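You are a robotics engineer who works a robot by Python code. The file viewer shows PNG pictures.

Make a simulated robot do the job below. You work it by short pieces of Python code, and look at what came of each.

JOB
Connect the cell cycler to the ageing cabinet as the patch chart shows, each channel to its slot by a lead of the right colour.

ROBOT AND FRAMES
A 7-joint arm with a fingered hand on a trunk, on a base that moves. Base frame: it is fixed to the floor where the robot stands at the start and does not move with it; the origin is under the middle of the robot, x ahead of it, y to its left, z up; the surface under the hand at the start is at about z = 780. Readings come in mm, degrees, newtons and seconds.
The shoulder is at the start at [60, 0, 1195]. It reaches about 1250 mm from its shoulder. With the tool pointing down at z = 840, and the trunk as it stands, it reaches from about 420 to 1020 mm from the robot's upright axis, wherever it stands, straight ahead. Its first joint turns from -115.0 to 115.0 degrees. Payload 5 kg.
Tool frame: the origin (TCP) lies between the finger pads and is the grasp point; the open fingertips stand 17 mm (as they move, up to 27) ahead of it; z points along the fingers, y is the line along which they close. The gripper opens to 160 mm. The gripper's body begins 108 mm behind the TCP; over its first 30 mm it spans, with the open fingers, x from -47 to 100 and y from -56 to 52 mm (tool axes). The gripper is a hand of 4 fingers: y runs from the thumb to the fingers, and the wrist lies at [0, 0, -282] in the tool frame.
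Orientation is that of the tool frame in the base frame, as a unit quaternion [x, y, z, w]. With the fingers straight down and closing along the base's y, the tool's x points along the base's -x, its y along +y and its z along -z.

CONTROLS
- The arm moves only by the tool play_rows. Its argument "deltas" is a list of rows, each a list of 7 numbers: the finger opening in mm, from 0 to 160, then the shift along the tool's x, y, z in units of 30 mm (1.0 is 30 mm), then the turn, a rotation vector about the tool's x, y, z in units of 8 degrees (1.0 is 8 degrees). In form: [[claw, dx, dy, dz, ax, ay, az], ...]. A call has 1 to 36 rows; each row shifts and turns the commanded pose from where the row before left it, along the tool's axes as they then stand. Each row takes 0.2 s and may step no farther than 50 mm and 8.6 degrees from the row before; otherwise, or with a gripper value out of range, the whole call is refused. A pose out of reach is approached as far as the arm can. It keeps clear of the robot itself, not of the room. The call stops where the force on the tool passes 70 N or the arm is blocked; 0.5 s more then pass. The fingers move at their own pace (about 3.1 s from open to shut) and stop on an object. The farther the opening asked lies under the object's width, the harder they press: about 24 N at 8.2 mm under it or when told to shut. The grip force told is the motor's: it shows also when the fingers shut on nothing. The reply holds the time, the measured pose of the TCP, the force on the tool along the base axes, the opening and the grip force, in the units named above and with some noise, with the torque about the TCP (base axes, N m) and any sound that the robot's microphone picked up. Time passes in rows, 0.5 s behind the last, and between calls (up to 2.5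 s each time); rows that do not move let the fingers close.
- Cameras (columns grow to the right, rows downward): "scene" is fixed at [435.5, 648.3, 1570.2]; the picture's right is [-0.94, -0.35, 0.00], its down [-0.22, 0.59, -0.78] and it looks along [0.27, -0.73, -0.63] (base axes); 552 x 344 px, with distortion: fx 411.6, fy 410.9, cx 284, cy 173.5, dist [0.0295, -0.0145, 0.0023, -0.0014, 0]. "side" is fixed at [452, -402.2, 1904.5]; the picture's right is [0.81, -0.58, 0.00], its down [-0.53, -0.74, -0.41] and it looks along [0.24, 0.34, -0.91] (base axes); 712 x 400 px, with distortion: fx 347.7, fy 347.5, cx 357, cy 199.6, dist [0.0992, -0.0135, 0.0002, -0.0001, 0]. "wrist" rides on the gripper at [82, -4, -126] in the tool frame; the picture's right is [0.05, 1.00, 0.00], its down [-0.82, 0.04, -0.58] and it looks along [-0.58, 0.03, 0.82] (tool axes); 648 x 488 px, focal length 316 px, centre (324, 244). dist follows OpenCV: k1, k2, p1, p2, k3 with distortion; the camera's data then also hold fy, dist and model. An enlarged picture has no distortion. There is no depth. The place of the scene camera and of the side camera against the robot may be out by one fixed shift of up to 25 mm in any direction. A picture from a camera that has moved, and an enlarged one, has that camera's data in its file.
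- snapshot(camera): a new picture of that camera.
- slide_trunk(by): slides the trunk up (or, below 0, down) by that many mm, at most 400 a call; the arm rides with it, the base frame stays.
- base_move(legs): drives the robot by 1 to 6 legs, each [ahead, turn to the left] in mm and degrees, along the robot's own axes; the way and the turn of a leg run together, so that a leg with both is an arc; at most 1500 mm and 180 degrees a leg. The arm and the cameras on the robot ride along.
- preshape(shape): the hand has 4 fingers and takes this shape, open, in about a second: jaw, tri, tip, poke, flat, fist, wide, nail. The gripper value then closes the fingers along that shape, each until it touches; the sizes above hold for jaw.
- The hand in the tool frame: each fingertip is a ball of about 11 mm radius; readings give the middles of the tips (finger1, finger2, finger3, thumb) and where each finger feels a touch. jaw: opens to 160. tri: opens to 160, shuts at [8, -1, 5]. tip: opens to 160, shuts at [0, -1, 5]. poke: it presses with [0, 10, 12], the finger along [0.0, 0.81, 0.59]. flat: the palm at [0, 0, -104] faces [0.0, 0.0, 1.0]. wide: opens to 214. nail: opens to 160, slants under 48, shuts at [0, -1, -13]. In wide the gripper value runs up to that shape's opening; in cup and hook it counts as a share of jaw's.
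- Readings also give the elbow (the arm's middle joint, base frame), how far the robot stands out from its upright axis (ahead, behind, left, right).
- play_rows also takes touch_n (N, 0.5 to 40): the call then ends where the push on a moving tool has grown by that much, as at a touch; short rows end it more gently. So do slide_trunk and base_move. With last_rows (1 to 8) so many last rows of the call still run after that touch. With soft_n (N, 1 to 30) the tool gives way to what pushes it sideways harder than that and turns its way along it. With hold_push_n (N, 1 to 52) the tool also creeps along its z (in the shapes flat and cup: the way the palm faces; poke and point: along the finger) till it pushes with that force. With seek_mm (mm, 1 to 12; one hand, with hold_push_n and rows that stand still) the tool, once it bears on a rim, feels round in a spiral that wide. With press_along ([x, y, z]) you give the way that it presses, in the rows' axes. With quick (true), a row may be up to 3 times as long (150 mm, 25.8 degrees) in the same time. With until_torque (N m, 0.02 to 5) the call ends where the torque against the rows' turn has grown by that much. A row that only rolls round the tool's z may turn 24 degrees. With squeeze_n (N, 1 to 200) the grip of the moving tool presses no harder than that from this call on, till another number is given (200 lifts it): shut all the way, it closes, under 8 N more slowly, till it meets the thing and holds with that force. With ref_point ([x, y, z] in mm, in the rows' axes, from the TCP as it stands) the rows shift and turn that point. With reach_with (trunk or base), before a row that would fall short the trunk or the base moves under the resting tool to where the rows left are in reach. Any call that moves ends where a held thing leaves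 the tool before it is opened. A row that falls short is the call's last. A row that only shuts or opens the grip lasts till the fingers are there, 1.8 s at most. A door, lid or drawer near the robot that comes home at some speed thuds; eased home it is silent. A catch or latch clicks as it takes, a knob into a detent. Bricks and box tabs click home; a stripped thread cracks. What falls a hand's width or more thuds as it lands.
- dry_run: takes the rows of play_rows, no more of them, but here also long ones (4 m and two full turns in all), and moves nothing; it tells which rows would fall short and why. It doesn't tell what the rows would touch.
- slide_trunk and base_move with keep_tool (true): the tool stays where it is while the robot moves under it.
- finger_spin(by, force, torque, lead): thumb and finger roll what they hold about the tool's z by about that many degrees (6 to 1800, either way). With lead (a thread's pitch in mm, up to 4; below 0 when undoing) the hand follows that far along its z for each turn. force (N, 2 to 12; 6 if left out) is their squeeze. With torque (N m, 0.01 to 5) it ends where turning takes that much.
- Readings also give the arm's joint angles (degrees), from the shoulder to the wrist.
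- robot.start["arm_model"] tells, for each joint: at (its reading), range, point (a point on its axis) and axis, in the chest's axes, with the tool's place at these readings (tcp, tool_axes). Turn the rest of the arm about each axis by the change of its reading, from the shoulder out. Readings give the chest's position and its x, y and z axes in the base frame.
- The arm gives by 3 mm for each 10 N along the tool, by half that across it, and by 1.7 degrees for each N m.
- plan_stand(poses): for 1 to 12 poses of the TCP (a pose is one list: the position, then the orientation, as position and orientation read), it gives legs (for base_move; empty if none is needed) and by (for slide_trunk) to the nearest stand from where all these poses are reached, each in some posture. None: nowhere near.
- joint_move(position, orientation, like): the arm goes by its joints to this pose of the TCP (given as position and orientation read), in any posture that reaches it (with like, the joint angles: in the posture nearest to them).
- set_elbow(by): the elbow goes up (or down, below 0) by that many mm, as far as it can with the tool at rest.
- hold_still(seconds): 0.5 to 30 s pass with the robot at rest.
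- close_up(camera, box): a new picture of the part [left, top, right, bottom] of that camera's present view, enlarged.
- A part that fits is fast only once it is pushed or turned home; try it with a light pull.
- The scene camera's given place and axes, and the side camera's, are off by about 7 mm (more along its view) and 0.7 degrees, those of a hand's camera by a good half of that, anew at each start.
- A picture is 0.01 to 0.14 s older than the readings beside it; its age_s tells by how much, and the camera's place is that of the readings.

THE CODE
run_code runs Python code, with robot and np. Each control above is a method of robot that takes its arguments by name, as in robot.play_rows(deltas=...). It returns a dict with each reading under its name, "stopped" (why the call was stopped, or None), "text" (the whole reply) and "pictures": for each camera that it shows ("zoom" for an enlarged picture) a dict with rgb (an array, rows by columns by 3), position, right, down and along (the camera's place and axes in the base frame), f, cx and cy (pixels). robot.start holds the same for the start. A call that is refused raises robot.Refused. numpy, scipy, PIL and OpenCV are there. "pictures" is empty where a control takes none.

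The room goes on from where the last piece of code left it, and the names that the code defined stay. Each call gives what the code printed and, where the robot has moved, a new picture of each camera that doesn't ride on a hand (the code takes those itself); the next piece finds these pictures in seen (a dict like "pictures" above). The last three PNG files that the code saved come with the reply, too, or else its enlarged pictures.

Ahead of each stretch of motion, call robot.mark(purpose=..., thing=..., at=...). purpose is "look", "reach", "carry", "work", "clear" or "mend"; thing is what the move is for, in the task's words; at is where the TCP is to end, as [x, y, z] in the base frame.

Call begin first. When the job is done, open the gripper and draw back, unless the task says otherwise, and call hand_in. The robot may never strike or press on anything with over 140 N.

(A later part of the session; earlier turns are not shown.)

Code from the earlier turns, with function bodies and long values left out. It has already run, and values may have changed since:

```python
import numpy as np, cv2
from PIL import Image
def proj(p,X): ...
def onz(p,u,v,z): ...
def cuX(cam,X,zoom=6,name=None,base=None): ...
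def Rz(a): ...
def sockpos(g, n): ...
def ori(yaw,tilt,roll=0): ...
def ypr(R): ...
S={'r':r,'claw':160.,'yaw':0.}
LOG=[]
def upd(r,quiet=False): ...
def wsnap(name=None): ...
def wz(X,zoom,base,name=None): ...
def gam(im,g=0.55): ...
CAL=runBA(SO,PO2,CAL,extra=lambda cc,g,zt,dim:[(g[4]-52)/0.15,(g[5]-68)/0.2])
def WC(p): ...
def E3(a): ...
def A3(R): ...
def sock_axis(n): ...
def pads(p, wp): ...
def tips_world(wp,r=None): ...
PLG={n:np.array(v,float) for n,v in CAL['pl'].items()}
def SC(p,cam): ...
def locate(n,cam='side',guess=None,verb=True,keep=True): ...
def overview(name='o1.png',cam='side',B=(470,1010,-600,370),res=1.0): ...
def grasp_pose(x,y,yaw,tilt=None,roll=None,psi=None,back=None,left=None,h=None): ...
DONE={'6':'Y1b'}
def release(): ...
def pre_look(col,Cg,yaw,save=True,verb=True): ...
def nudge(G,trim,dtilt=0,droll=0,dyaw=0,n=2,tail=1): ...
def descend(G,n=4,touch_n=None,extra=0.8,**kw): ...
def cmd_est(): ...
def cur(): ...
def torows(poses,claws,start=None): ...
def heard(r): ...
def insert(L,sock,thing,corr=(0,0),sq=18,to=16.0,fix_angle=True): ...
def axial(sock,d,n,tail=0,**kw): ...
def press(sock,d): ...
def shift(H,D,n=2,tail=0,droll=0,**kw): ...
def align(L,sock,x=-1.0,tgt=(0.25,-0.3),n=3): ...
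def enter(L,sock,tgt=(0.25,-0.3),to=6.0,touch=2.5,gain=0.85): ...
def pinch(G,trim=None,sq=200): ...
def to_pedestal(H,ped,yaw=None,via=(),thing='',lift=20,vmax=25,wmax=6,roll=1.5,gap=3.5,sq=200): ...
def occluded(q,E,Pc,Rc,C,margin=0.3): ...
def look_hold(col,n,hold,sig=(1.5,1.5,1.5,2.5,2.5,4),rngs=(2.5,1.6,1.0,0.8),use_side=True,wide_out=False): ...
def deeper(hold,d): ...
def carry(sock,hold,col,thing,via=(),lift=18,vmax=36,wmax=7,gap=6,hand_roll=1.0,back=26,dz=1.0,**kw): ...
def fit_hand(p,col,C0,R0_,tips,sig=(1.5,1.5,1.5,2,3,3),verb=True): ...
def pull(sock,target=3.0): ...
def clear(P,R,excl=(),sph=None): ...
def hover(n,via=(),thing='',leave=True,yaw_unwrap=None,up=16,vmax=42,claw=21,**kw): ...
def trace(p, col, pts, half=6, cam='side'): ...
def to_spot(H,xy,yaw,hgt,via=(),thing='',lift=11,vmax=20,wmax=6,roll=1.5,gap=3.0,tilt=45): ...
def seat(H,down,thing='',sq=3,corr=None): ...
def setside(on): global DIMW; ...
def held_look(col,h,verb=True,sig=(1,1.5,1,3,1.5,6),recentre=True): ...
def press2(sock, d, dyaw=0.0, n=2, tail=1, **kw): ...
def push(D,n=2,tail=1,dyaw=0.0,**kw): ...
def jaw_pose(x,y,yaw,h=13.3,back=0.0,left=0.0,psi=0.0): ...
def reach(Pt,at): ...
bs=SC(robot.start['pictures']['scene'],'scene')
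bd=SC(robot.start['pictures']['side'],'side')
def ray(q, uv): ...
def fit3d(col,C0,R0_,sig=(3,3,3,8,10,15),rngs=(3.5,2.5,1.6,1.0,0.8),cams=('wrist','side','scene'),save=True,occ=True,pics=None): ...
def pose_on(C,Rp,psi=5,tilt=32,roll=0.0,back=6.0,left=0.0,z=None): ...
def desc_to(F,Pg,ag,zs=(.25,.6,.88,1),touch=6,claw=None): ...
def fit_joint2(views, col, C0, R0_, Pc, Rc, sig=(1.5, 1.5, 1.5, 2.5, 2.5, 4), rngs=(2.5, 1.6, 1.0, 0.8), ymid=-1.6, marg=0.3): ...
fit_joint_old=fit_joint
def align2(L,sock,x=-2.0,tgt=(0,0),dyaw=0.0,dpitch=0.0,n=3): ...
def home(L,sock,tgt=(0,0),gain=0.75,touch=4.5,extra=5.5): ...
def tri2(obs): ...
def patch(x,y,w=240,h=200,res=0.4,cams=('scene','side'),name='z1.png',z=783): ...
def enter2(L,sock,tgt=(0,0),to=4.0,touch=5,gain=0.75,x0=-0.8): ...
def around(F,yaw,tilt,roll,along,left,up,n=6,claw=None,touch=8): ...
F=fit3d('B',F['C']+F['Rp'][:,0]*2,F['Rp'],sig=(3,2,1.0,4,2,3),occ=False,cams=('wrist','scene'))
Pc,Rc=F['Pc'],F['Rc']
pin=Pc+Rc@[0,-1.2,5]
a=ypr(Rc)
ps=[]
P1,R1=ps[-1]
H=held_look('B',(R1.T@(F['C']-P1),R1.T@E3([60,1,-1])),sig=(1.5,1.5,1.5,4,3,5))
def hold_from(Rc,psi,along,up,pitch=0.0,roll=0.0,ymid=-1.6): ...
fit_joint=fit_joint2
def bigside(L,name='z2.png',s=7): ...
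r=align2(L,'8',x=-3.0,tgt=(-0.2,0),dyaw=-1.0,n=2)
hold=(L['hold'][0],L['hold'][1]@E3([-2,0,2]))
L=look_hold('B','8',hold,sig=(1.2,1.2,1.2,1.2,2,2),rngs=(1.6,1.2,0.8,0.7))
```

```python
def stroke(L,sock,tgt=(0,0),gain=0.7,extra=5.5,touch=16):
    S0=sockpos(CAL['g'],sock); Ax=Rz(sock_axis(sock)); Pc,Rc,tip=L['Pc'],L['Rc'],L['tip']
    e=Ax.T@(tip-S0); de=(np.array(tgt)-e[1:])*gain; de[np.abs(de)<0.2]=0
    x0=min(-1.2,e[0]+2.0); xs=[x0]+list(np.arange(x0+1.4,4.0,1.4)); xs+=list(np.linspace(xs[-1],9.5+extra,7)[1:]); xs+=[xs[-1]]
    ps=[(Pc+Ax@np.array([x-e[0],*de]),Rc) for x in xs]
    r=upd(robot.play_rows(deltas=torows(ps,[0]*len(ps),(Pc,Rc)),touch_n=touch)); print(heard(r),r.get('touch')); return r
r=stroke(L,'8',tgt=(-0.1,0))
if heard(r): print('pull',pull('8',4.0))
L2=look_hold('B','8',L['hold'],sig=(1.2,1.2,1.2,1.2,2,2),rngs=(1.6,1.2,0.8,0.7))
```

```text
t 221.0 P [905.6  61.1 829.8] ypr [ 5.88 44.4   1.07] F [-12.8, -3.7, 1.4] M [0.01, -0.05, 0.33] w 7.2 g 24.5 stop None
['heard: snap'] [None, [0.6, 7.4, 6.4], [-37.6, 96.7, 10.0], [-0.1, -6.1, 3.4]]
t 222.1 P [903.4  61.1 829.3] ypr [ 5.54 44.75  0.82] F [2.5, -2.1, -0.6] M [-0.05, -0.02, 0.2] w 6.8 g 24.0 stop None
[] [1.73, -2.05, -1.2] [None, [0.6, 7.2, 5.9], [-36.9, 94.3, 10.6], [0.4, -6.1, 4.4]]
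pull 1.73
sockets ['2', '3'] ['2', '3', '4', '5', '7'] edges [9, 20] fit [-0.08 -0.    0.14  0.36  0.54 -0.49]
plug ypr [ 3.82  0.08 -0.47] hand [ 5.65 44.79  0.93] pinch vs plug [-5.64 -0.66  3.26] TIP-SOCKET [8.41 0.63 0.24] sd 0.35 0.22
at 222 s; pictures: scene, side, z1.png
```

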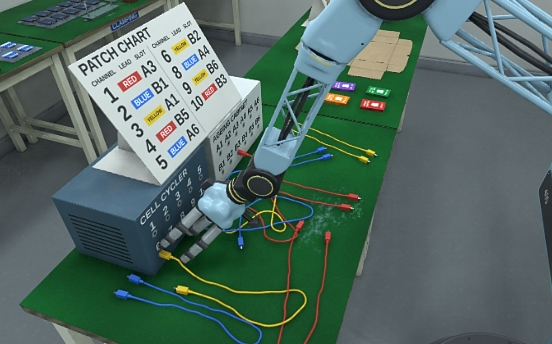

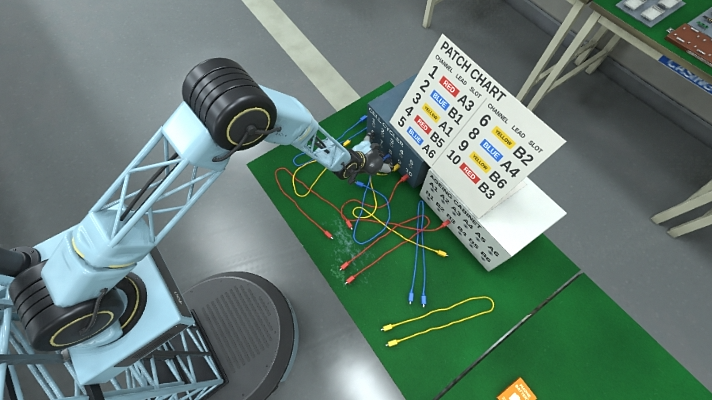

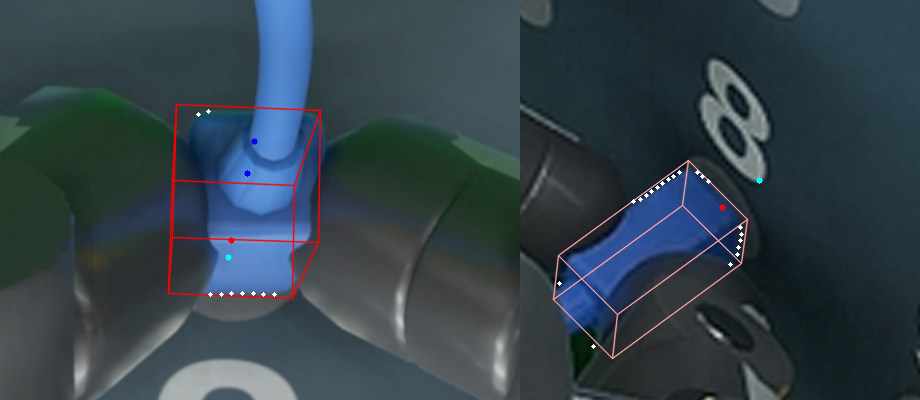

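```python
release(); DONE['8']='Bl2b'; PLG.pop('Bl2b',None)
im1=overview('o1.png','side'); im2=overview('o2.png','scene')
for n in ['Y1a','Bl2a','R1a','R1b','R3a','R3b','Y2a','Bl3a','Bl3b']: locate(n)
```

```text
t 223.6 P [903.   60.9 829. ] ypr [ 5.08 44.64  0.89] F [0.7, -1.8, -1.6] M [-0.1, -0.07, -0.04] w 22.6 g 0.0 stop None
Y1a side [843.38 216.65   7.8 ] moved [-0.22  4.07  5.12] n 55 res 0.23
Bl2a side [780.77  44.25 120.61] moved [ 4.42  2.61 17.95] n 57 res 0.12
R1a side [659.95 -60.33 -97.18] moved [ 0.77 -0.45 -2.07] n 53 res 0.37
R1b side [579.82 -49.33 -78.77] moved [-0.02 -0.31  0.36] n 54 res 0.16
R3a side [ 564.22 -170.53  185.72] moved [-0.2   1.5   4.74] n 55 res 0.17
R3b side [ 553.93 -217.62  183.08] moved [-0.09  1.39  5.88] n 52 res 0.16
Y2a side [ 850.18 -323.79  -58.31] moved [-0.1   0.16  0.61] n 58 res 0.21
Bl3a side [ 704.27 -402.17 -129.32] moved [-0.01 -0.02 -0.1 ] n 56 res 0.08
Bl3b side [ 677.65 -372.68 -136.04] moved [ 0.06 -0.03  0.19] n 53 res 0.08
at 224 s; pictures: scene, side, o1.png, o2.png
```

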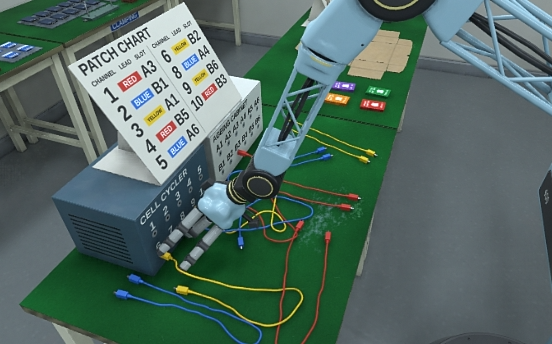

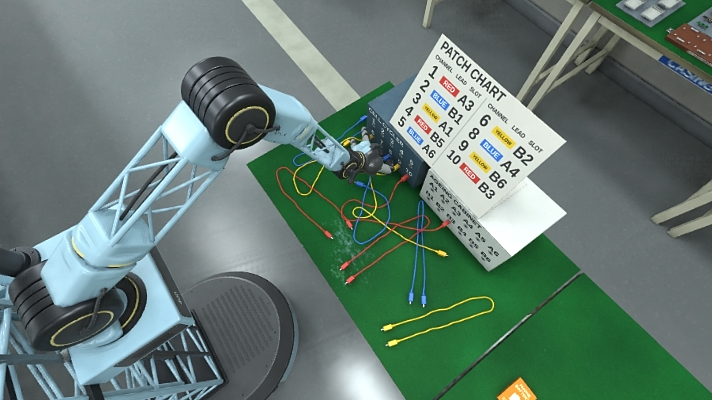

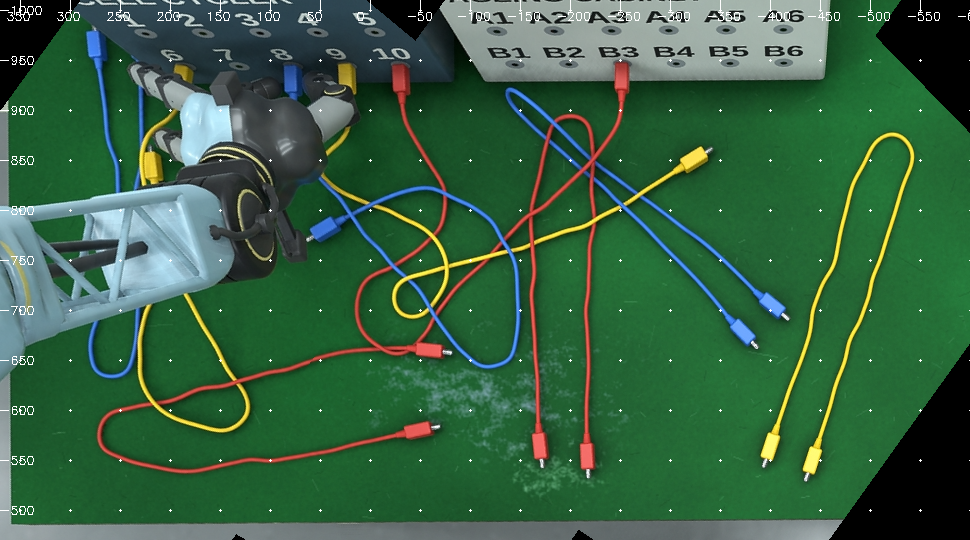

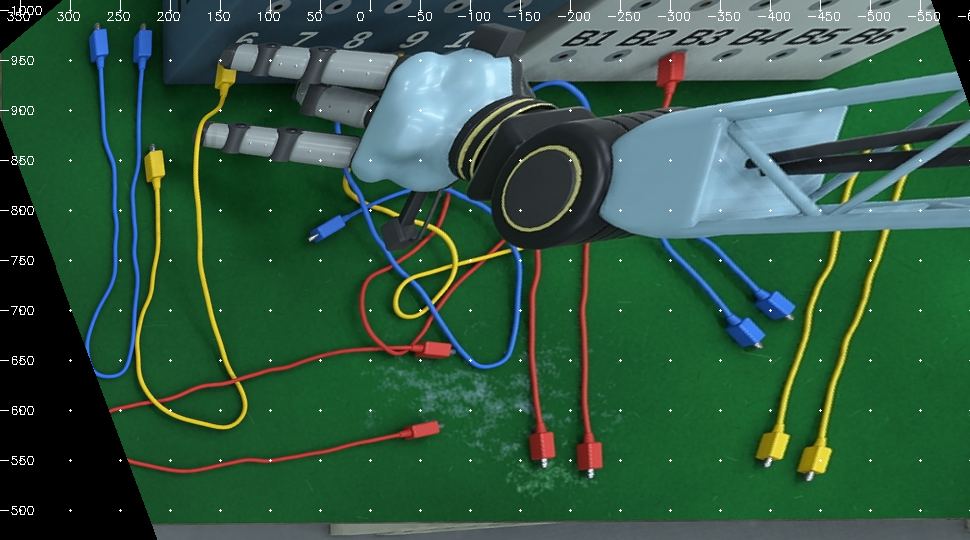

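```python
p2=cuX('side',[740,-50,783],6,base=bd); Image.fromarray(cv2.resize(p2['rgb'],None,fx=1.8,fy=1.8,interpolation=cv2.INTER_CUBIC)).save('z1.png')
p2=cuX('side',[840,-210,783],6,base=bd); Image.fromarray(cv2.resize(p2['rgb'],None,fx=1.6,fy=1.6,interpolation=cv2.INTER_CUBIC)).save('z2.png')
p1=cuX('scene',[850,170,800],6,base=bs); Image.fromarray(cv2.resize(p1['rgb'],None,fx=1.6,fy=1.6,interpolation=cv2.INTER_CUBIC)).save('z3.png')
```

```text
at 224 s; pictures: z1.png, z2.png, z3.png
```

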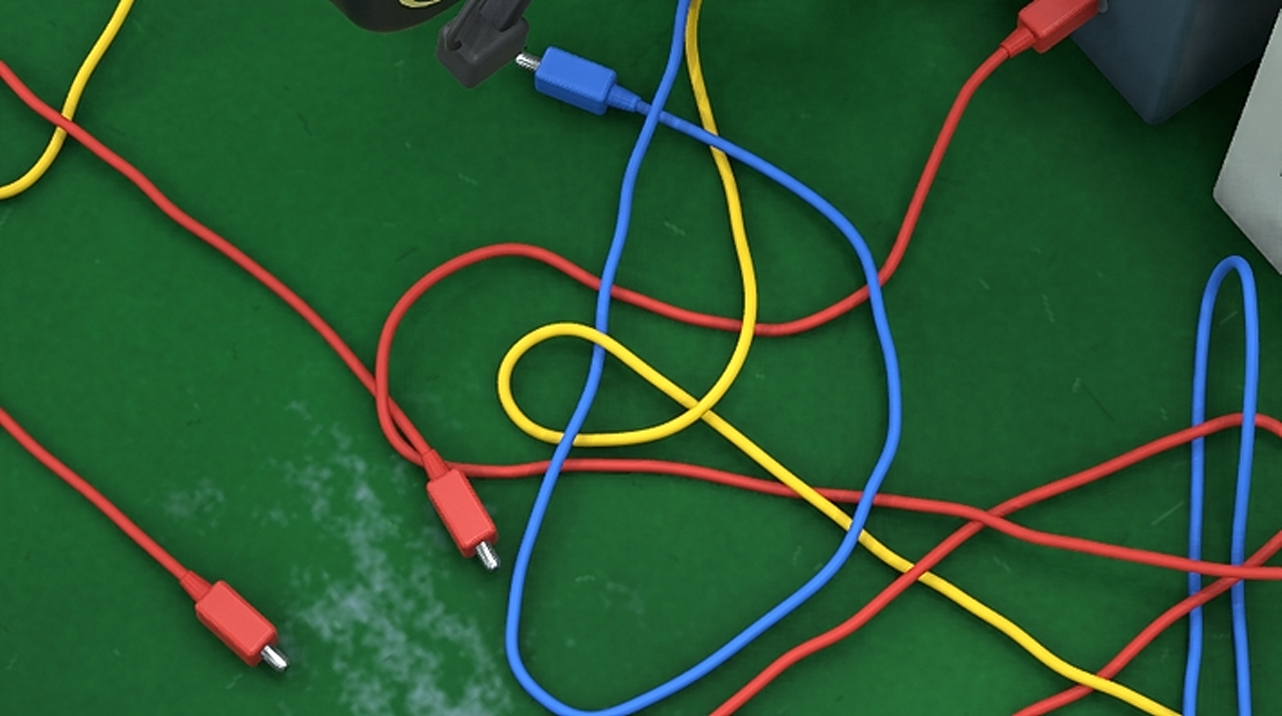

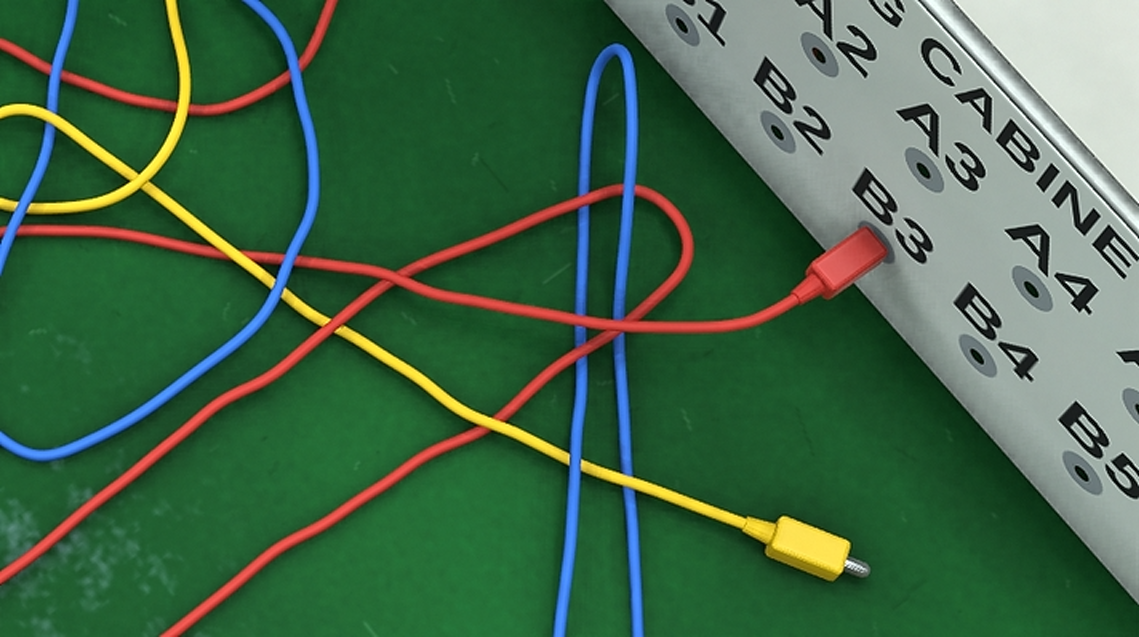

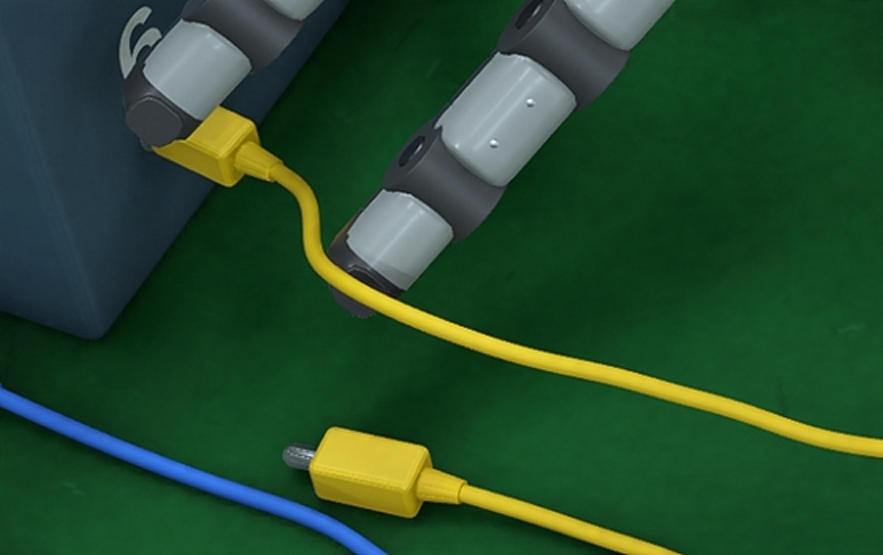

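```python
P,R,a=cur()
G=hover('Y1a',via=[[*(P+[-16,-2,14]),*a],[*(P+[-42,-6,34]),*a],[842,120,872,8,45,0]],leave=False,thing='yellow lead Y1, free plug for slot B2',psi=4,up=22)
p1=cuX('scene',[870,185,800],6,base=bs); Image.fromarray(cv2.resize(p1['rgb'],None,fx=1.6,fy=1.6,interpolation=cv2.INTER_CUBIC)).save('z3.png')
wsnap('z2.png')
```

```text
rows 8 least clearance (42.4, '8', 0) at grasp [(48.4, '6', 1), (55.2, '6', 0), (75.1, 'cycler', 0)]
t 226.1 P [831.1 216.5 822.1] ypr [11.74 45.21 -0.79] F [0.4, 1.0, 0.3] M [0.03, 0.04, -0.03] w 22.6 g 0.2 stop None
pinch vs plug centre (along, left, up) [-8.68  0.6  31.12] ball height 37.5 psi 4.8 tilt, roll [45.24 -0.63] n 42 C [843.68 216.28 785.85]
at 226 s; pictures: scene, side, z1.png, z3.png, z2.png
```

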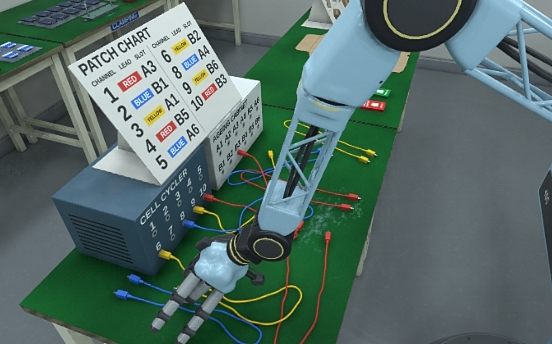

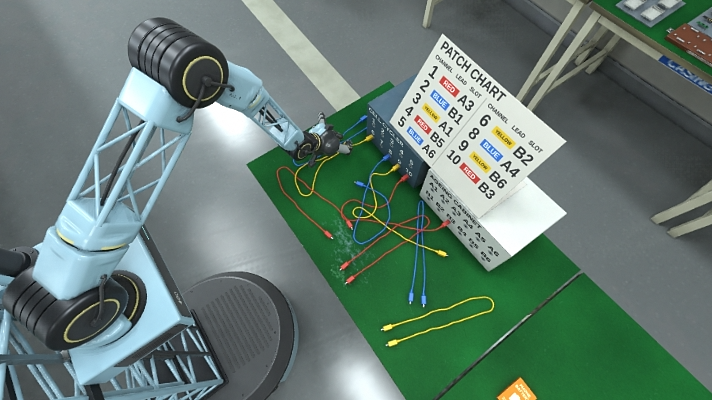

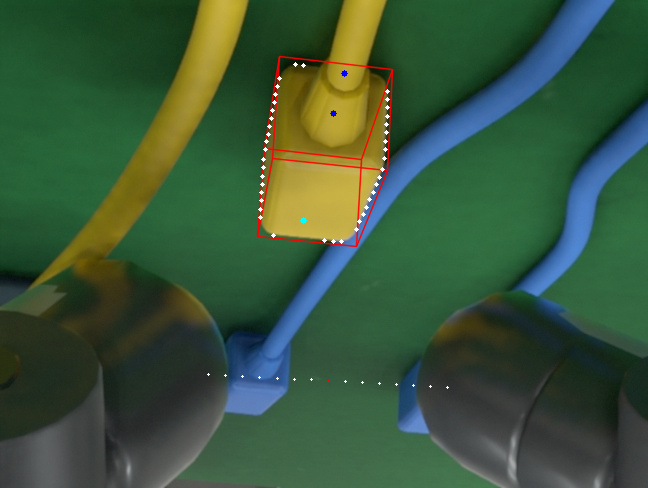

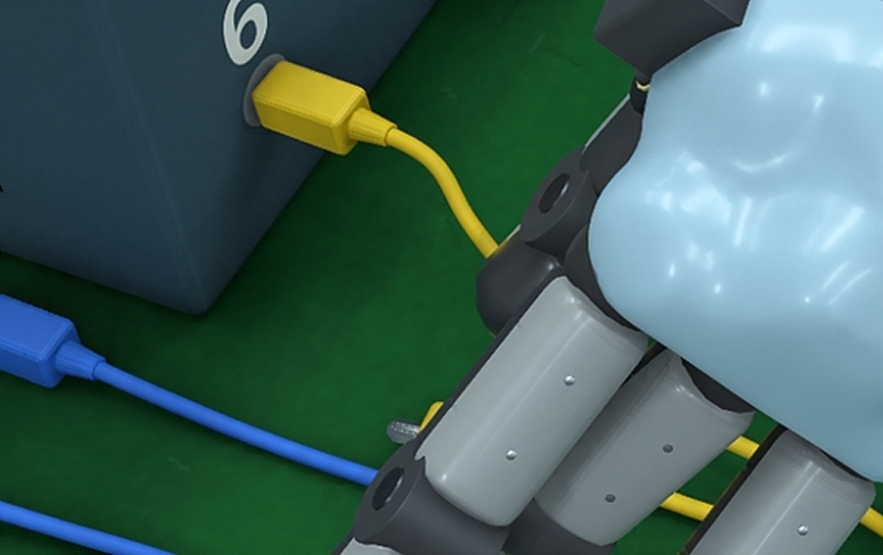

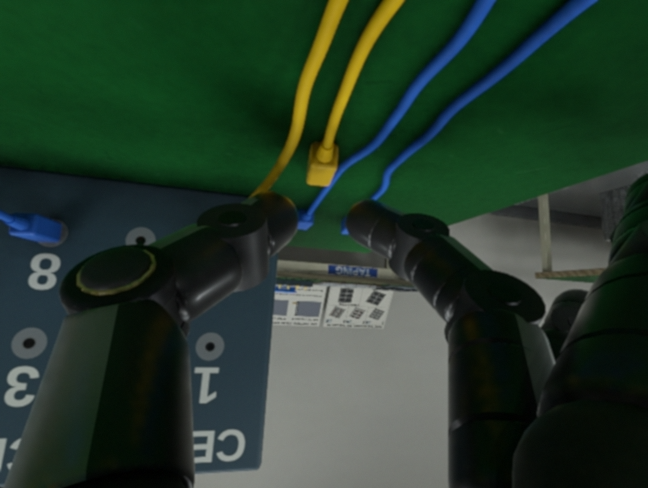

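```python
G['kw']=dict(psi=3,left=-3.8,back=6.0)
G=descend(G,n=4,extra=2.0); wp=wsnap(); Image.fromarray(gam(wz(G['C'],2.5,wp)['rgb'],.7)).save('z2.png')
```

```text
t 227.7 P [835.3 212.7 799.7] ypr [ 9.93 44.74  0.01] F [0.1, -2.8, 5.8] M [0.34, 0.16, 0.01] w 20.5 g 0.0 stop None
shift [  3.36  -3.79 -24.72] touch [[36.7, 124.2, -9.4], None, None, [7.5, -25.7, 18.8]]
pinch vs plug centre (along, left, up) [-5.03 -3.05  8.61] ball height 15.0 psi 3.0 tilt, roll [44.68  0.1 ] n 38 C [843.92 216.9  786.22]
at 228 s; pictures: scene, side, z1.png, z2.png
```

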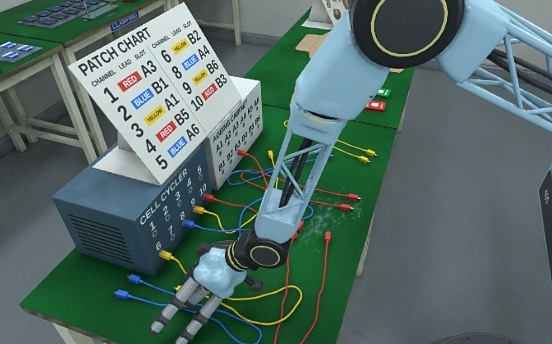

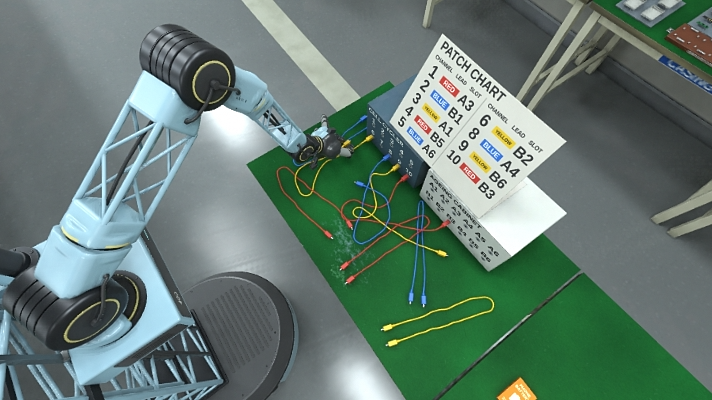

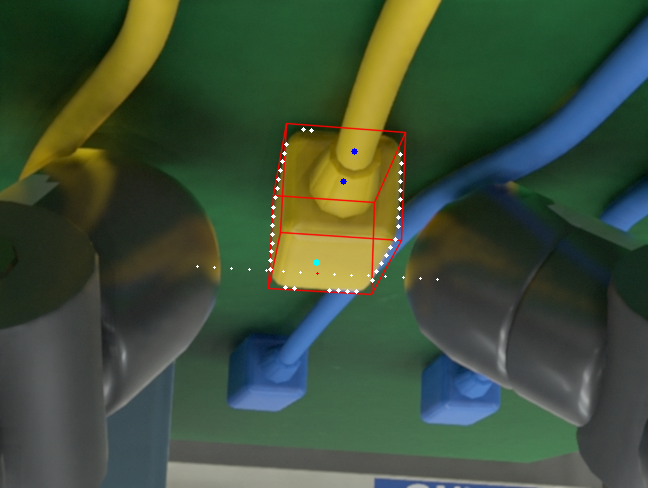

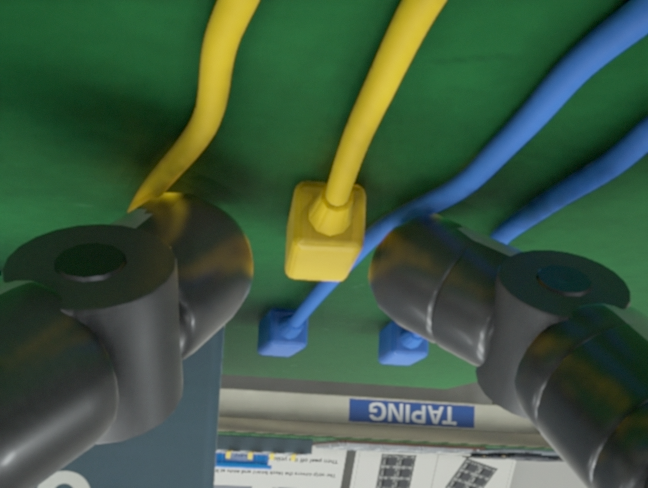

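```python
Pc,Rc=G['Pc'],G['Rc']; D=G['Rp']@np.array([-1.2,3.2,-0.9])
r=upd(robot.play_rows(deltas=torows([(Pc+D,Rc),(Pc+D,Rc)],[17,0],(Pc,Rc)),squeeze_n=200)); S['claw']=0; print(r['fingertips'],r.get('touch'))
h=G['hold']; H=held_look('Y',(h[0]-Rc.T@D,h[1])); Image.fromarray(np.hstack([H['im'],H['raw']])).save('z1.png')
locate('Bl2a');
```

```text
t 228.7 P [832.6 218.7 798.6] ypr [10.22 44.46  1.03] F [-0.5, -1.0, 8.4] M [0.91, 0.44, 0.13] w 15.2 g 24.1 stop None
[[30.3, 120.3, -11.3], [-0.7, 11.3, 3.0], [-29.8, 110.5, -4.5], [-0.7, -16.2, 1.8]] [[36.6, 120.5, -5.1], [1.8, 6.3, 5.8], None, [3.6, -7.0, 5.6]]
held: pinch vs plug [-5.71  0.26  8.41] plug ypr [ 7.43 -0.8   2.98] psi 2.8 edge offsets thumb/finger 2.30 1.81 n 16
Bl2a side [780.8   44.19 120.46] moved [ 0.03 -0.06 -0.15] n 57 res 0.09
at 229 s; pictures: scene, side, z1.png
```

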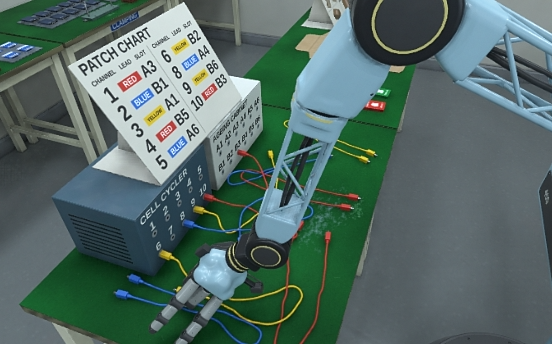

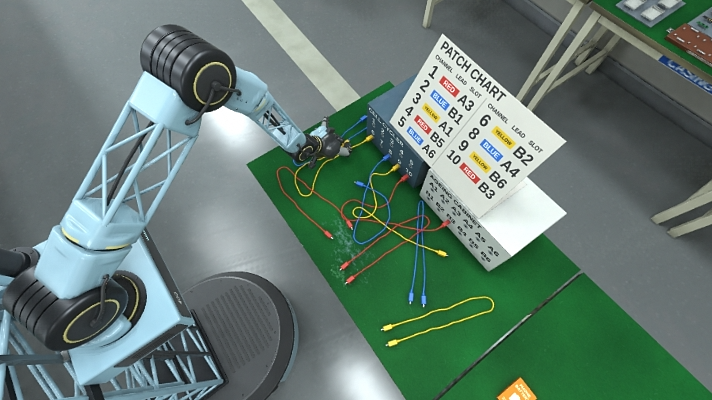

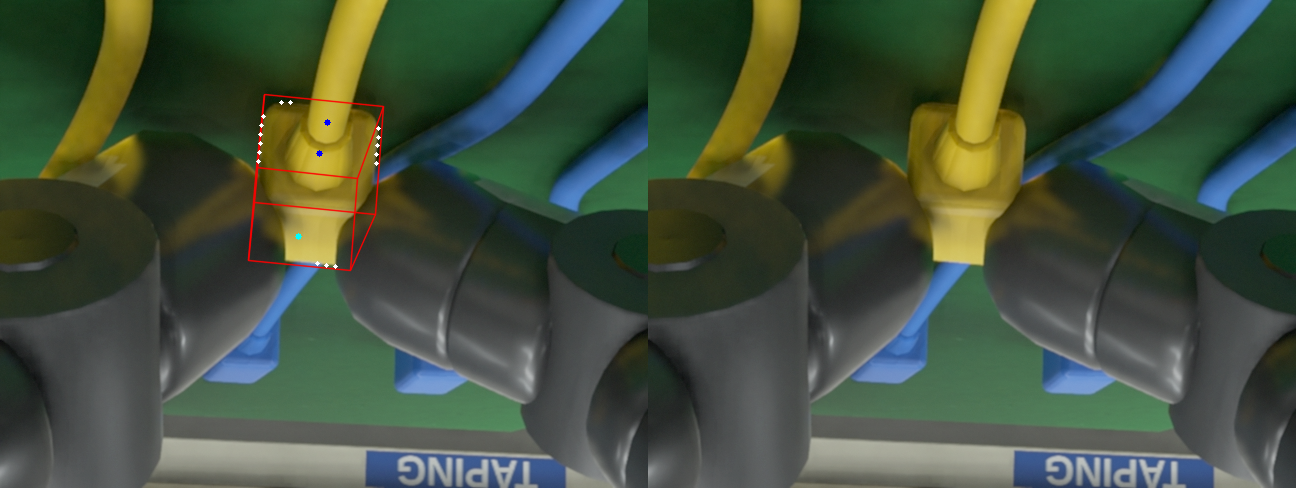

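```python
def sink(H2,thing,claw=17,final=-2.8,dyaw=0.0):
    # lay the edge-held plug on its rest, open just past its width and lower the tips to its sides
    Pc,Rc=H2['Pc'],H2['Rc']; e=H2['xy']-H2['pt'][:2]; o=float(np.mean(H2['off'])); a=ypr(Rc); pin=Pc+Rc@[0,-1.2,5]
    z0=CAL['zt']+25.4+o+0.2; z1=CAL['zt']+25.4+final
    robot.mark(purpose='work',thing=thing,at=[float(x) for x in Pc+[e[0],e[1],z1-pin[2]]])
    ps=[]
    for z,k in (((pin[2]+z0)/2,0),(z0,0),(z0-0.8,0),((z0+z1)/2-0.6,.5),(z1,1)):
        R=ori(*(a+[dyaw*k,0,0])); ps.append((np.array([pin[0]+e[0],pin[1]+e[1],z])-R@[0,-1.2,5],R))
    r=upd(robot.play_rows(deltas=torows(ps,[0,0,claw,claw,claw],(Pc,Rc)))); S['claw']=claw; print(r['fingertips'],r.get('touch'))
    C=H2['C']+[e[0],e[1],0]; C[2]=CAL['zt']+18.3
    global fit_joint
    keep=fit_joint; fit_joint=fit_joint_old
    F=fit3d(H2['col'],C,E3([A3(H2['Rp'])[0],0,0]),sig=(2,2,1.5,8,4,5),occ=False,cams=('wrist',)); fit_joint=keep
    pin=F['Pc']+F['Rc']@[0,-1.2,5]; F['d']=F['Rp'].T@(pin-F['C']); F['psi']=(ypr(F['Rc'])[0]-A3(F['Rp'])[0]+180)%360-180
    print('pinch vs plug',F['d'],'psi',round(F['psi'],1)); return F
H2=to_spot(H,PLG['Bl2a'][:2],-36,12.7,via=[[815,135,836,-12,45,1.5]],thing='yellow plug onto a rest for a deeper grip',lift=16,vmax=32,wmax=7,roll=2.5)
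if H2: F=sink(H2,'yellow plug: deeper grip on the rest')
```

```text
t 230.2 P [820.4 159.1 834.3] ypr [-5.64 45.01  1.35] F [-0.3, 0.1, -0.1] M [-0.04, -0.03, -0.01] w 0.9 g 3.7 stop stopped in row 6: the held thing left the tool; the commanded pose is now the measured one
10 [777.99  47.03 814.7 ] [[29.5, 122.6, -13.5], [-0.6, 10.1, 6.2], [-30.3, 123.3, -14.0], [-0.4, -11.6, 4.0]] None
at 230 s; pictures: scene, side
```

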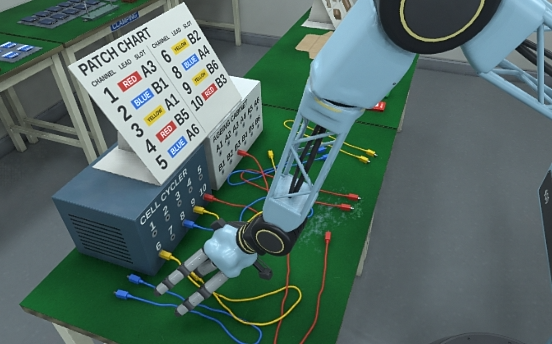

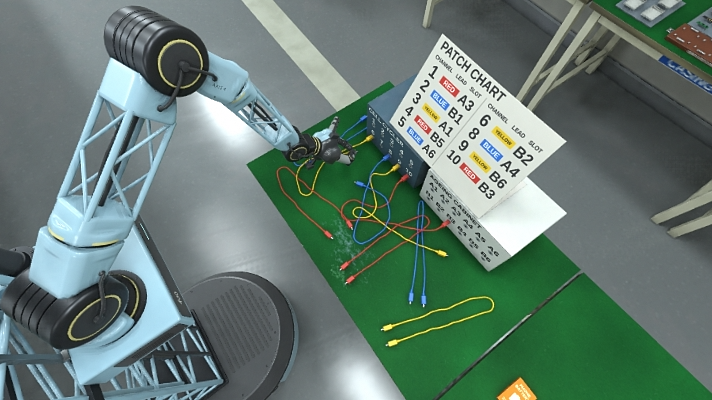

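```python
wp=wsnap('z1.png')
p2=cuX('side',[830,200,790],6,base=bd); Image.fromarray(cv2.resize(p2['rgb'],None,fx=1.4,fy=1.4,interpolation=cv2.INTER_CUBIC)).save('z2.png')
p1=cuX('scene',[830,200,790],6,base=bs); Image.fromarray(cv2.resize(p1['rgb'],None,fx=1.6,fy=1.6,interpolation=cv2.INTER_CUBIC)).save('z3.png')
for q in LOG:
    if q.get('grasp_force',0)>2 and q.get('touch'): print(q['clock'],q['grip_width'],q['grasp_force'],q['fingertips'][1],q['fingertips'][3],q['touch'][1],q['touch'][3],q['ft_force'])
```

```text
14.4 6.8 24.1 [0.1, 11.2, 5.2] [-0.4, -16.7, 4.0] [1.8, 4.9, 7.5] [2.6, -7.9, 6.7] [0.0, 1.1, 3.1]
15.8 7.6 10.6 [0.1, 11.2, 5.2] [-0.7, -17.4, 4.0] [2.2, 5.4, 8.2] [1.7, -8.1, 8.1] [1.3, 0.0, -0.3]
16.8 7.6 10.7 [0.1, 11.2, 5.2] [-0.7, -17.4, 4.0] [2.1, 5.3, 8.2] [1.4, -8.0, 8.4] [-0.3, -0.2, -1.5]
18.5 7.8 5.0 [0.1, 11.2, 5.2] [-0.7, -17.4, 4.0] [2.3, 4.8, 9.4] [1.7, -8.9, 7.6] [-0.1, -0.1, 0.2]
19.6 6.3 4.6 [0.1, 11.2, 5.2] [-0.7, -17.4, 4.0] [3.4, 4.2, 8.7] [1.9, -9.2, 7.6] [0.4, 0.2, -0.8]
26.9 8.0 8.4 [-0.3, 12.0, 6.6] [0.0, -18.4, 4.0] [2.4, 4.1, 7.3] [4.7, -15.7, 14.7] [0.1, -2.6, 10.0]
31.2 10.0 9.2 [-0.7, 14.6, 6.6] [-0.6, -16.8, 4.5] [1.6, 7.3, 5.4] [1.5, -6.1, 5.9] [-0.2, -0.9, 8.2]
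33.0 11.5 3.7 [-0.5, 16.7, 6.1] [0.6, -16.2, 4.1] [2.5, 7.1, 5.9] [1.4, -6.0, 5.8] [-0.4, 1.0, -0.8]
34.2 9.8 11.3 [-0.1, 14.8, 6.1] [0.6, -16.2, 4.1] [1.4, 7.4, 6.7] [1.1, -5.5, 6.4] [-1.0, 0.0, -0.4]
36.4 9.9 23.8 [0.6, 14.6, 4.4] [-0.5, -14.8, 2.6] [0.9, 7.5, 7.0] [2.2, -6.4, 5.4] [0.8, 2.3, -0.2]
38.6 10.6 24.6 [0.6, 14.6, 4.4] [-0.6, -13.7, 3.2] [1.8, 6.8, 7.7] [2.1, -4.9, 4.7] [-9.2, 0.8, 1.0]
40.0 9.6 10.8 [-0.3, 15.6, 4.9] [0.3, -15.9, 4.2] [2.3, 7.3, 6.9] [1.6, -5.0, 5.9] [0.1, 1.1, 1.4]
41.1 8.8 23.7 [0.8, 14.0, 5.0] [0.3, -15.9, 4.2] [1.5, 7.0, 8.0] [1.9, -6.4, 6.1] [4.2, 0.0, 0.5]
49.3 10.5 12.1 [1.2, 13.1, 5.2] [-0.4, -15.9, 4.6] [2.5, 6.6, 8.1] [1.6, -7.3, 6.5] [1.3, 1.2, 2.3]
57.0 8.5 10.5 [-0.4, 12.6, 6.2] [0.2, -17.2, 4.0] [1.8, 4.1, 6.3] [3.0, -11.2, 10.5] [-0.6, -0.3, 7.5]
59.7 7.4 6.5 [-0.5, 13.7, 5.4] [0.2, -17.2, 4.0] [1.3, 6.3, 6.4] [0.8, -7.6, 7.1] [-0.2, -0.6, -1.0]
67.6 8.8 3.1 [0.5, 13.1, 6.0] [-1.1, -18.8, 4.3] [1.2, 5.2, 6.1] [1.6, -8.9, 8.0] [-2.0, -1.7, 8.9]
68.9 7.3 24.1 [0.3, 12.3, 6.1] [0.3, -16.8, 4.3] [1.7, 4.3, 6.0] [0.7, -7.9, 6.9] [-1.2, 4.4, 7.5]
70.6 8.0 10.8 [-0.1, 12.6, 5.6] [0.3, -16.8, 4.3] [2.1, 4.5, 7.1] [0.3, -8.2, 6.4] [-0.2, 0.1, -0.4]
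71.5 8.0 10.7 [-0.1, 12.6, 5.6] [0.3, -16.8, 4.3] [2.0, 5.2, 6.9] [0.7, -7.6, 7.2] [0.0, 0.1, -0.4]
78.2 8.8 23.8 [0.3, 11.5, 5.6] [0.7, -17.5, 3.9] [0.8, 4.5, 5.6] [1.3, -8.2, 5.8] [-1.9, 2.3, 5.9]
80.5 8.3 10.6 [-0.1, 12.8, 5.5] [0.7, -17.5, 3.9] [1.7, 4.9, 7.0] [1.2, -8.0, 6.6] [-1.0, 0.4, 0.0]
82.3 7.2 3.8 [-0.2, 10.8, 6.5] [0.3, -16.2, 2.5] [1.3, 5.1, 5.0] [-0.9, -8.1, 4.4] [0.4, -2.6, 3.8]
85.1 3.8 10.7 [0.2, 9.9, 6.0] [0.0, -13.8, 2.8] [-0.4, 5.9, 5.1] [-0.3, -6.7, 3.3] [-0.4, 0.5, -0.7]
86.2 3.9 10.8 [0.2, 9.9, 6.0] [0.0, -13.8, 2.8] [0.0, 5.7, 5.5] [-0.6, -7.6, 4.3] [-1.0, 0.5, 0.5]
87.9 4.1 11.7 [0.7, 11.1, 6.1] [0.1, -14.9, 3.9] [0.8, 5.1, 5.3] [0.7, -7.9, 3.8] [-1.9, 0.6, 0.3]
89.4 4.4 24.2 [0.7, 11.1, 6.1] [-0.7, -12.8, 2.9] [-0.4, 6.2, 5.1] [-0.6, -6.1, 4.5] [-11.5, 1.5, 0.0]
90.9 4.2 24.0 [0.7, 11.1, 6.1] [-0.2, -13.9, 3.3] [0.2, 5.6, 4.7] [-0.2, -8.6, 4.1] [3.3, 1.3, 1.6]
98.3 6.8 23.9 [0.9, 12.4, 6.2] [-1.0, -16.7, 3.6] [1.6, 5.2, 5.7] [1.1, -7.2, 6.8] [1.4, 1.1, 5.0]
100.0 6.1 24.2 [0.9, 12.4, 6.2] [-1.0, -16.7, 3.6] [2.0, 4.8, 7.2] [1.4, -7.9, 7.2] [2.1, 1.9, 3.7]
102.7 4.8 2.6 [0.9, 14.3, 7.8] [0.1, -16.8, 5.7] [3.3, 6.0, 7.5] [1.2, -8.5, 7.9] [-0.5, -1.6, 2.6]
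117.9 7.7 23.6 [0.1, 12.6, 5.9] [0.7, -17.1, 3.7] [1.2, 5.2, 5.8] [0.8, -7.8, 6.2] [-0.8, 0.6, 6.3]
121.1 8.4 11.0 [-0.8, 14.4, 6.7] [0.7, -17.1, 3.7] [1.4, 5.5, 6.3] [1.4, -7.5, 5.7] [-1.2, 0.6, -0.2]
122.0 8.4 10.8 [-0.8, 14.4, 6.7] [0.7, -17.1, 3.7] [2.0, 5.7, 6.5] [1.0, -7.3, 6.0] [-0.7, 0.6, 0.3]
123.9 8.8 24.0 [0.0, 13.5, 5.7] [0.3, -15.9, 2.4] [0.4, 6.8, 6.5] [1.7, -6.3, 5.9] [-3.5, 0.8, 0.7]
126.5 9.2 24.1 [0.1, 12.6, 5.2] [0.3, -15.9, 2.4] [0.8, 5.9, 6.0] [2.1, -6.9, 6.5] [-12.4, 1.0, 2.9]
127.6 9.3 24.8 [0.1, 12.6, 5.2] [0.3, -15.9, 2.4] [1.3, 6.4, 6.5] [1.5, -6.6, 5.7] [-15.9, 1.4, 2.3]
128.4 9.8 23.6 [0.1, 12.6, 5.2] [0.2, -15.2, 2.6] [0.4, 6.5, 5.5] [2.0, -6.8, 6.1] [-22.1, 0.4, 2.2]
129.5 7.9 24.1 [0.0, 12.8, 6.0] [0.2, -16.9, 3.3] [2.1, 5.9, 7.6] [1.9, -7.6, 6.5] [6.7, -1.2, -0.7]
130.4 8.0 23.8 [0.0, 12.8, 6.0] [0.2, -16.9, 3.3] [2.1, 6.2, 7.3] [1.2, -6.8, 7.9] [4.5, -0.2, 0.7]
141.1 9.5 16.1 [0.4, 17.6, 6.6] [0.1, -13.4, 2.3] [-1.0, 10.4, 6.3] [0.6, -4.3, 3.7] [-0.6, -0.3, 0.4]
145.0 4.0 3.6 [-0.2, 16.5, 8.2] [0.2, -15.3, 4.4] [0.0, 9.6, 9.6] [1.5, -5.2, 4.5] [0.0, 0.0, 0.9]
149.3 5.6 9.6 [0.2, 18.3, 5.9] [-0.6, -15.5, 3.6] [-0.4, 8.1, 7.1] [0.0, -5.8, 3.7] [-1.1, 0.6, -0.4]
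151.6 4.4 10.3 [-0.1, 18.6, 7.5] [0.1, -13.3, 3.1] [-1.1, 9.2, 5.7] [0.6, -2.7, 4.3] [0.7, -0.8, -0.5]
161.8 11.2 24.0 [0.3, 14.4, 5.5] [0.9, -14.4, 2.4] [-0.2, 7.1, 3.9] [-0.3, -6.0, 3.9] [-1.2, -0.5, 2.0]
164.9 11.1 24.3 [0.3, 14.4, 5.5] [0.9, -14.4, 2.4] [-0.7, 7.1, 5.5] [-0.2, -5.9, 4.3] [0.2, 0.5, -0.3]
166.0 11.1 23.9 [0.3, 14.4, 5.5] [0.9, -14.4, 2.4] [0.3, 6.6, 5.0] [0.2, -6.1, 3.1] [0.1, -0.2, -0.1]
168.3 11.3 24.4 [0.3, 14.4, 5.5] [0.9, -14.4, 2.4] [-0.1, 7.0, 4.4] [0.1, -5.4, 4.0] [-1.6, 0.6, -0.3]
169.8 11.5 24.4 [0.3, 14.4, 5.5] [0.9, -14.4, 2.4] [0.0, 7.7, 4.1] [0.5, -6.3, 4.2] [-12.0, -1.3, -0.1]
171.1 11.4 23.5 [0.3, 14.4, 5.5] [0.9, -14.4, 2.4] [-0.7, 6.7, 5.5] [0.7, -5.0, 4.3] [1.4, 1.0, 0.2]
171.7 11.2 23.9 [0.3, 14.4, 5.5] [0.9, -14.4, 2.4] [0.0, 7.4, 5.7] [-0.1, -6.3, 4.4] [4.3, 1.2, -0.2]
180.0 8.6 23.9 [-0.1, 13.0, 5.5] [0.1, -16.2, 3.1] [1.0, 5.9, 6.1] [0.5, -6.5, 5.3] [-1.7, -1.0, 5.9]
183.0 8.3 24.5 [-0.1, 13.0, 5.5] [0.1, -16.2, 3.1] [0.4, 5.4, 5.5] [0.9, -6.5, 6.3] [-1.2, -0.6, 0.0]
185.7 7.9 24.2 [-0.1, 13.0, 5.5] [-0.2, -15.7, 3.0] [1.8, 6.0, 7.2] [3.0, -6.6, 5.9] [-3.4, -0.4, -1.2]
203.0 9.2 24.2 [0.2, 13.2, 5.0] [0.1, -15.5, 2.5] [1.2, 5.8, 5.9] [2.2, -8.2, 6.4] [-0.5, -0.8, 3.9]
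205.2 8.9 10.9 [-0.2, 13.0, 6.0] [0.4, -17.1, 3.2] [1.5, 6.1, 5.8] [3.1, -6.7, 6.8] [-0.2, -0.6, 0.3]
208.3 9.4 4.0 [-0.3, 12.7, 4.4] [0.4, -17.1, 3.2] [4.4, 6.4, 9.2] [3.6, -7.1, 7.7] [-0.3, -0.3, 4.6]
214.0 6.8 24.1 [0.2, 14.2, 5.8] [0.1, -16.1, 3.9] [0.5, 5.6, 6.2] [0.8, -6.7, 4.5] [0.1, 0.6, 0.0]
217.4 7.6 10.7 [0.2, 14.2, 5.8] [-0.1, -16.0, 2.8] [0.3, 6.9, 5.5] [0.2, -6.5, 4.4] [0.1, 0.4, -0.7]
218.4 7.1 10.9 [0.2, 14.2, 5.8] [0.4, -15.7, 4.2] [-0.1, 5.3, 5.4] [0.0, -7.2, 5.6] [-0.3, 0.7, 0.3]
221.0 7.2 24.5 [0.2, 14.2, 5.8] [-0.3, -15.1, 2.5] [0.6, 7.4, 6.4] [-0.1, -6.1, 3.4] [-12.8, -3.7, 1.4]
222.1 6.8 24.0 [0.2, 14.2, 5.8] [-0.9, -14.3, 3.5] [0.6, 7.2, 5.9] [0.4, -6.1, 4.4] [2.5, -2.1, -0.6]
228.7 15.2 24.1 [-0.7, 11.3, 3.0] [-0.7, -16.2, 1.8] [1.8, 6.3, 5.8] [3.6, -7.0, 5.6] [-0.5, -1.0, 8.4]
at 230 s; pictures: z1.png, z2.png, z3.png
```

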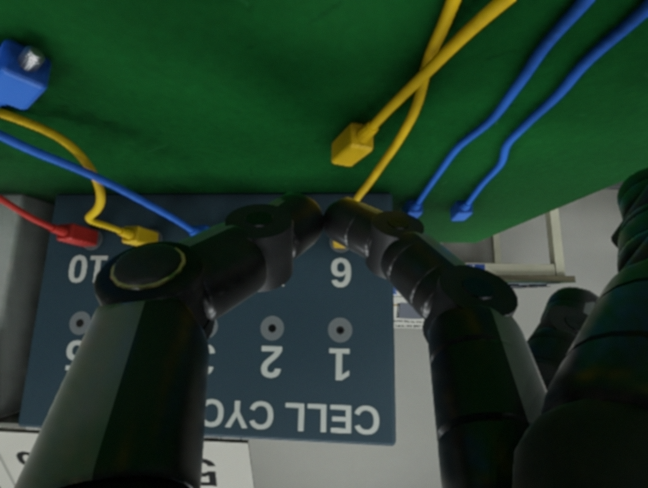

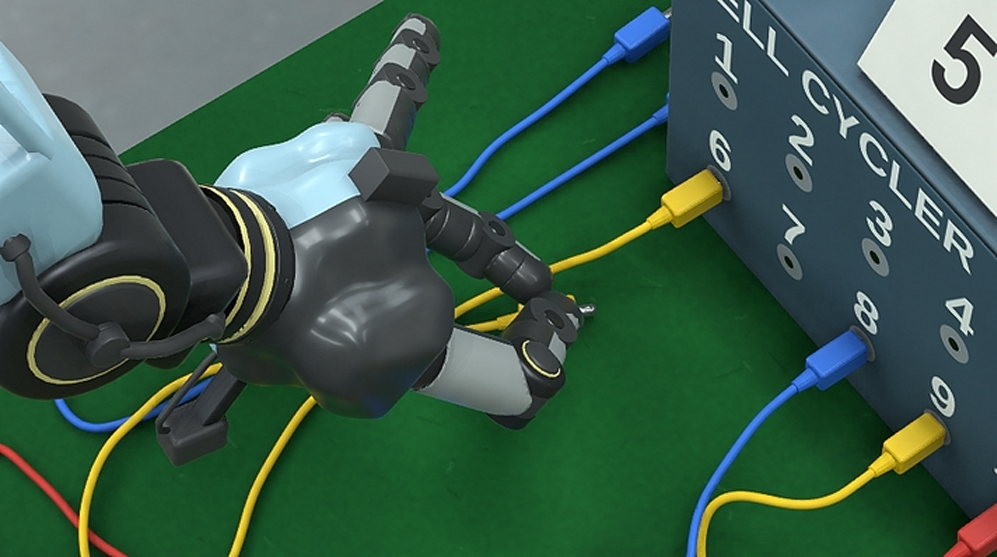

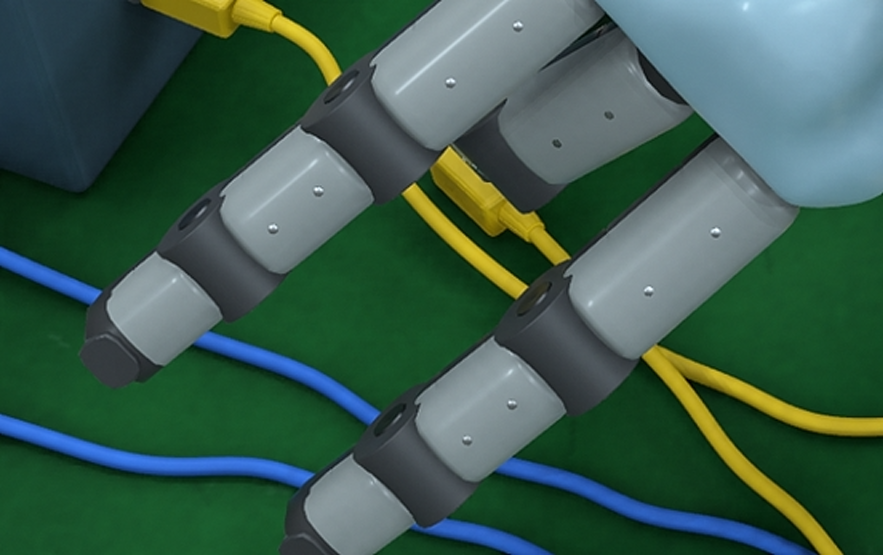

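```python
fit_joint=fit_joint_old
X=onz(WC(wp),352,146,787); print(X)
F=fit3d('Y',X,E3([-15,0,0]),sig=(4,3,3,8,10,15),occ=False,cams=('wrist',))
F=fit3d('Y',F['C'],F['Rp'],sig=(3,3,3,6,8,10),rngs=(2.0,1.2,0.8),occ=False,cams=('wrist','scene'))
```

```text
[835.94 172.61 787.  ]
C [837.93 172.36 785.91] ypr [-24.24   2.16   2.65] edges [46] fit [ 1.98  0.27 -1.09 -9.24  2.16  2.65] pin tip [859.02 162.86 785.04]
C [833.77 172.21 788.06] ypr [-21.97   3.12   1.26] edges [46, 21] fit [-3.81 -1.75  2.09  2.23  1.07 -1.48] pin tip [855.21 163.57 786.8 ]
at 230 s; pictures: z1.png
```

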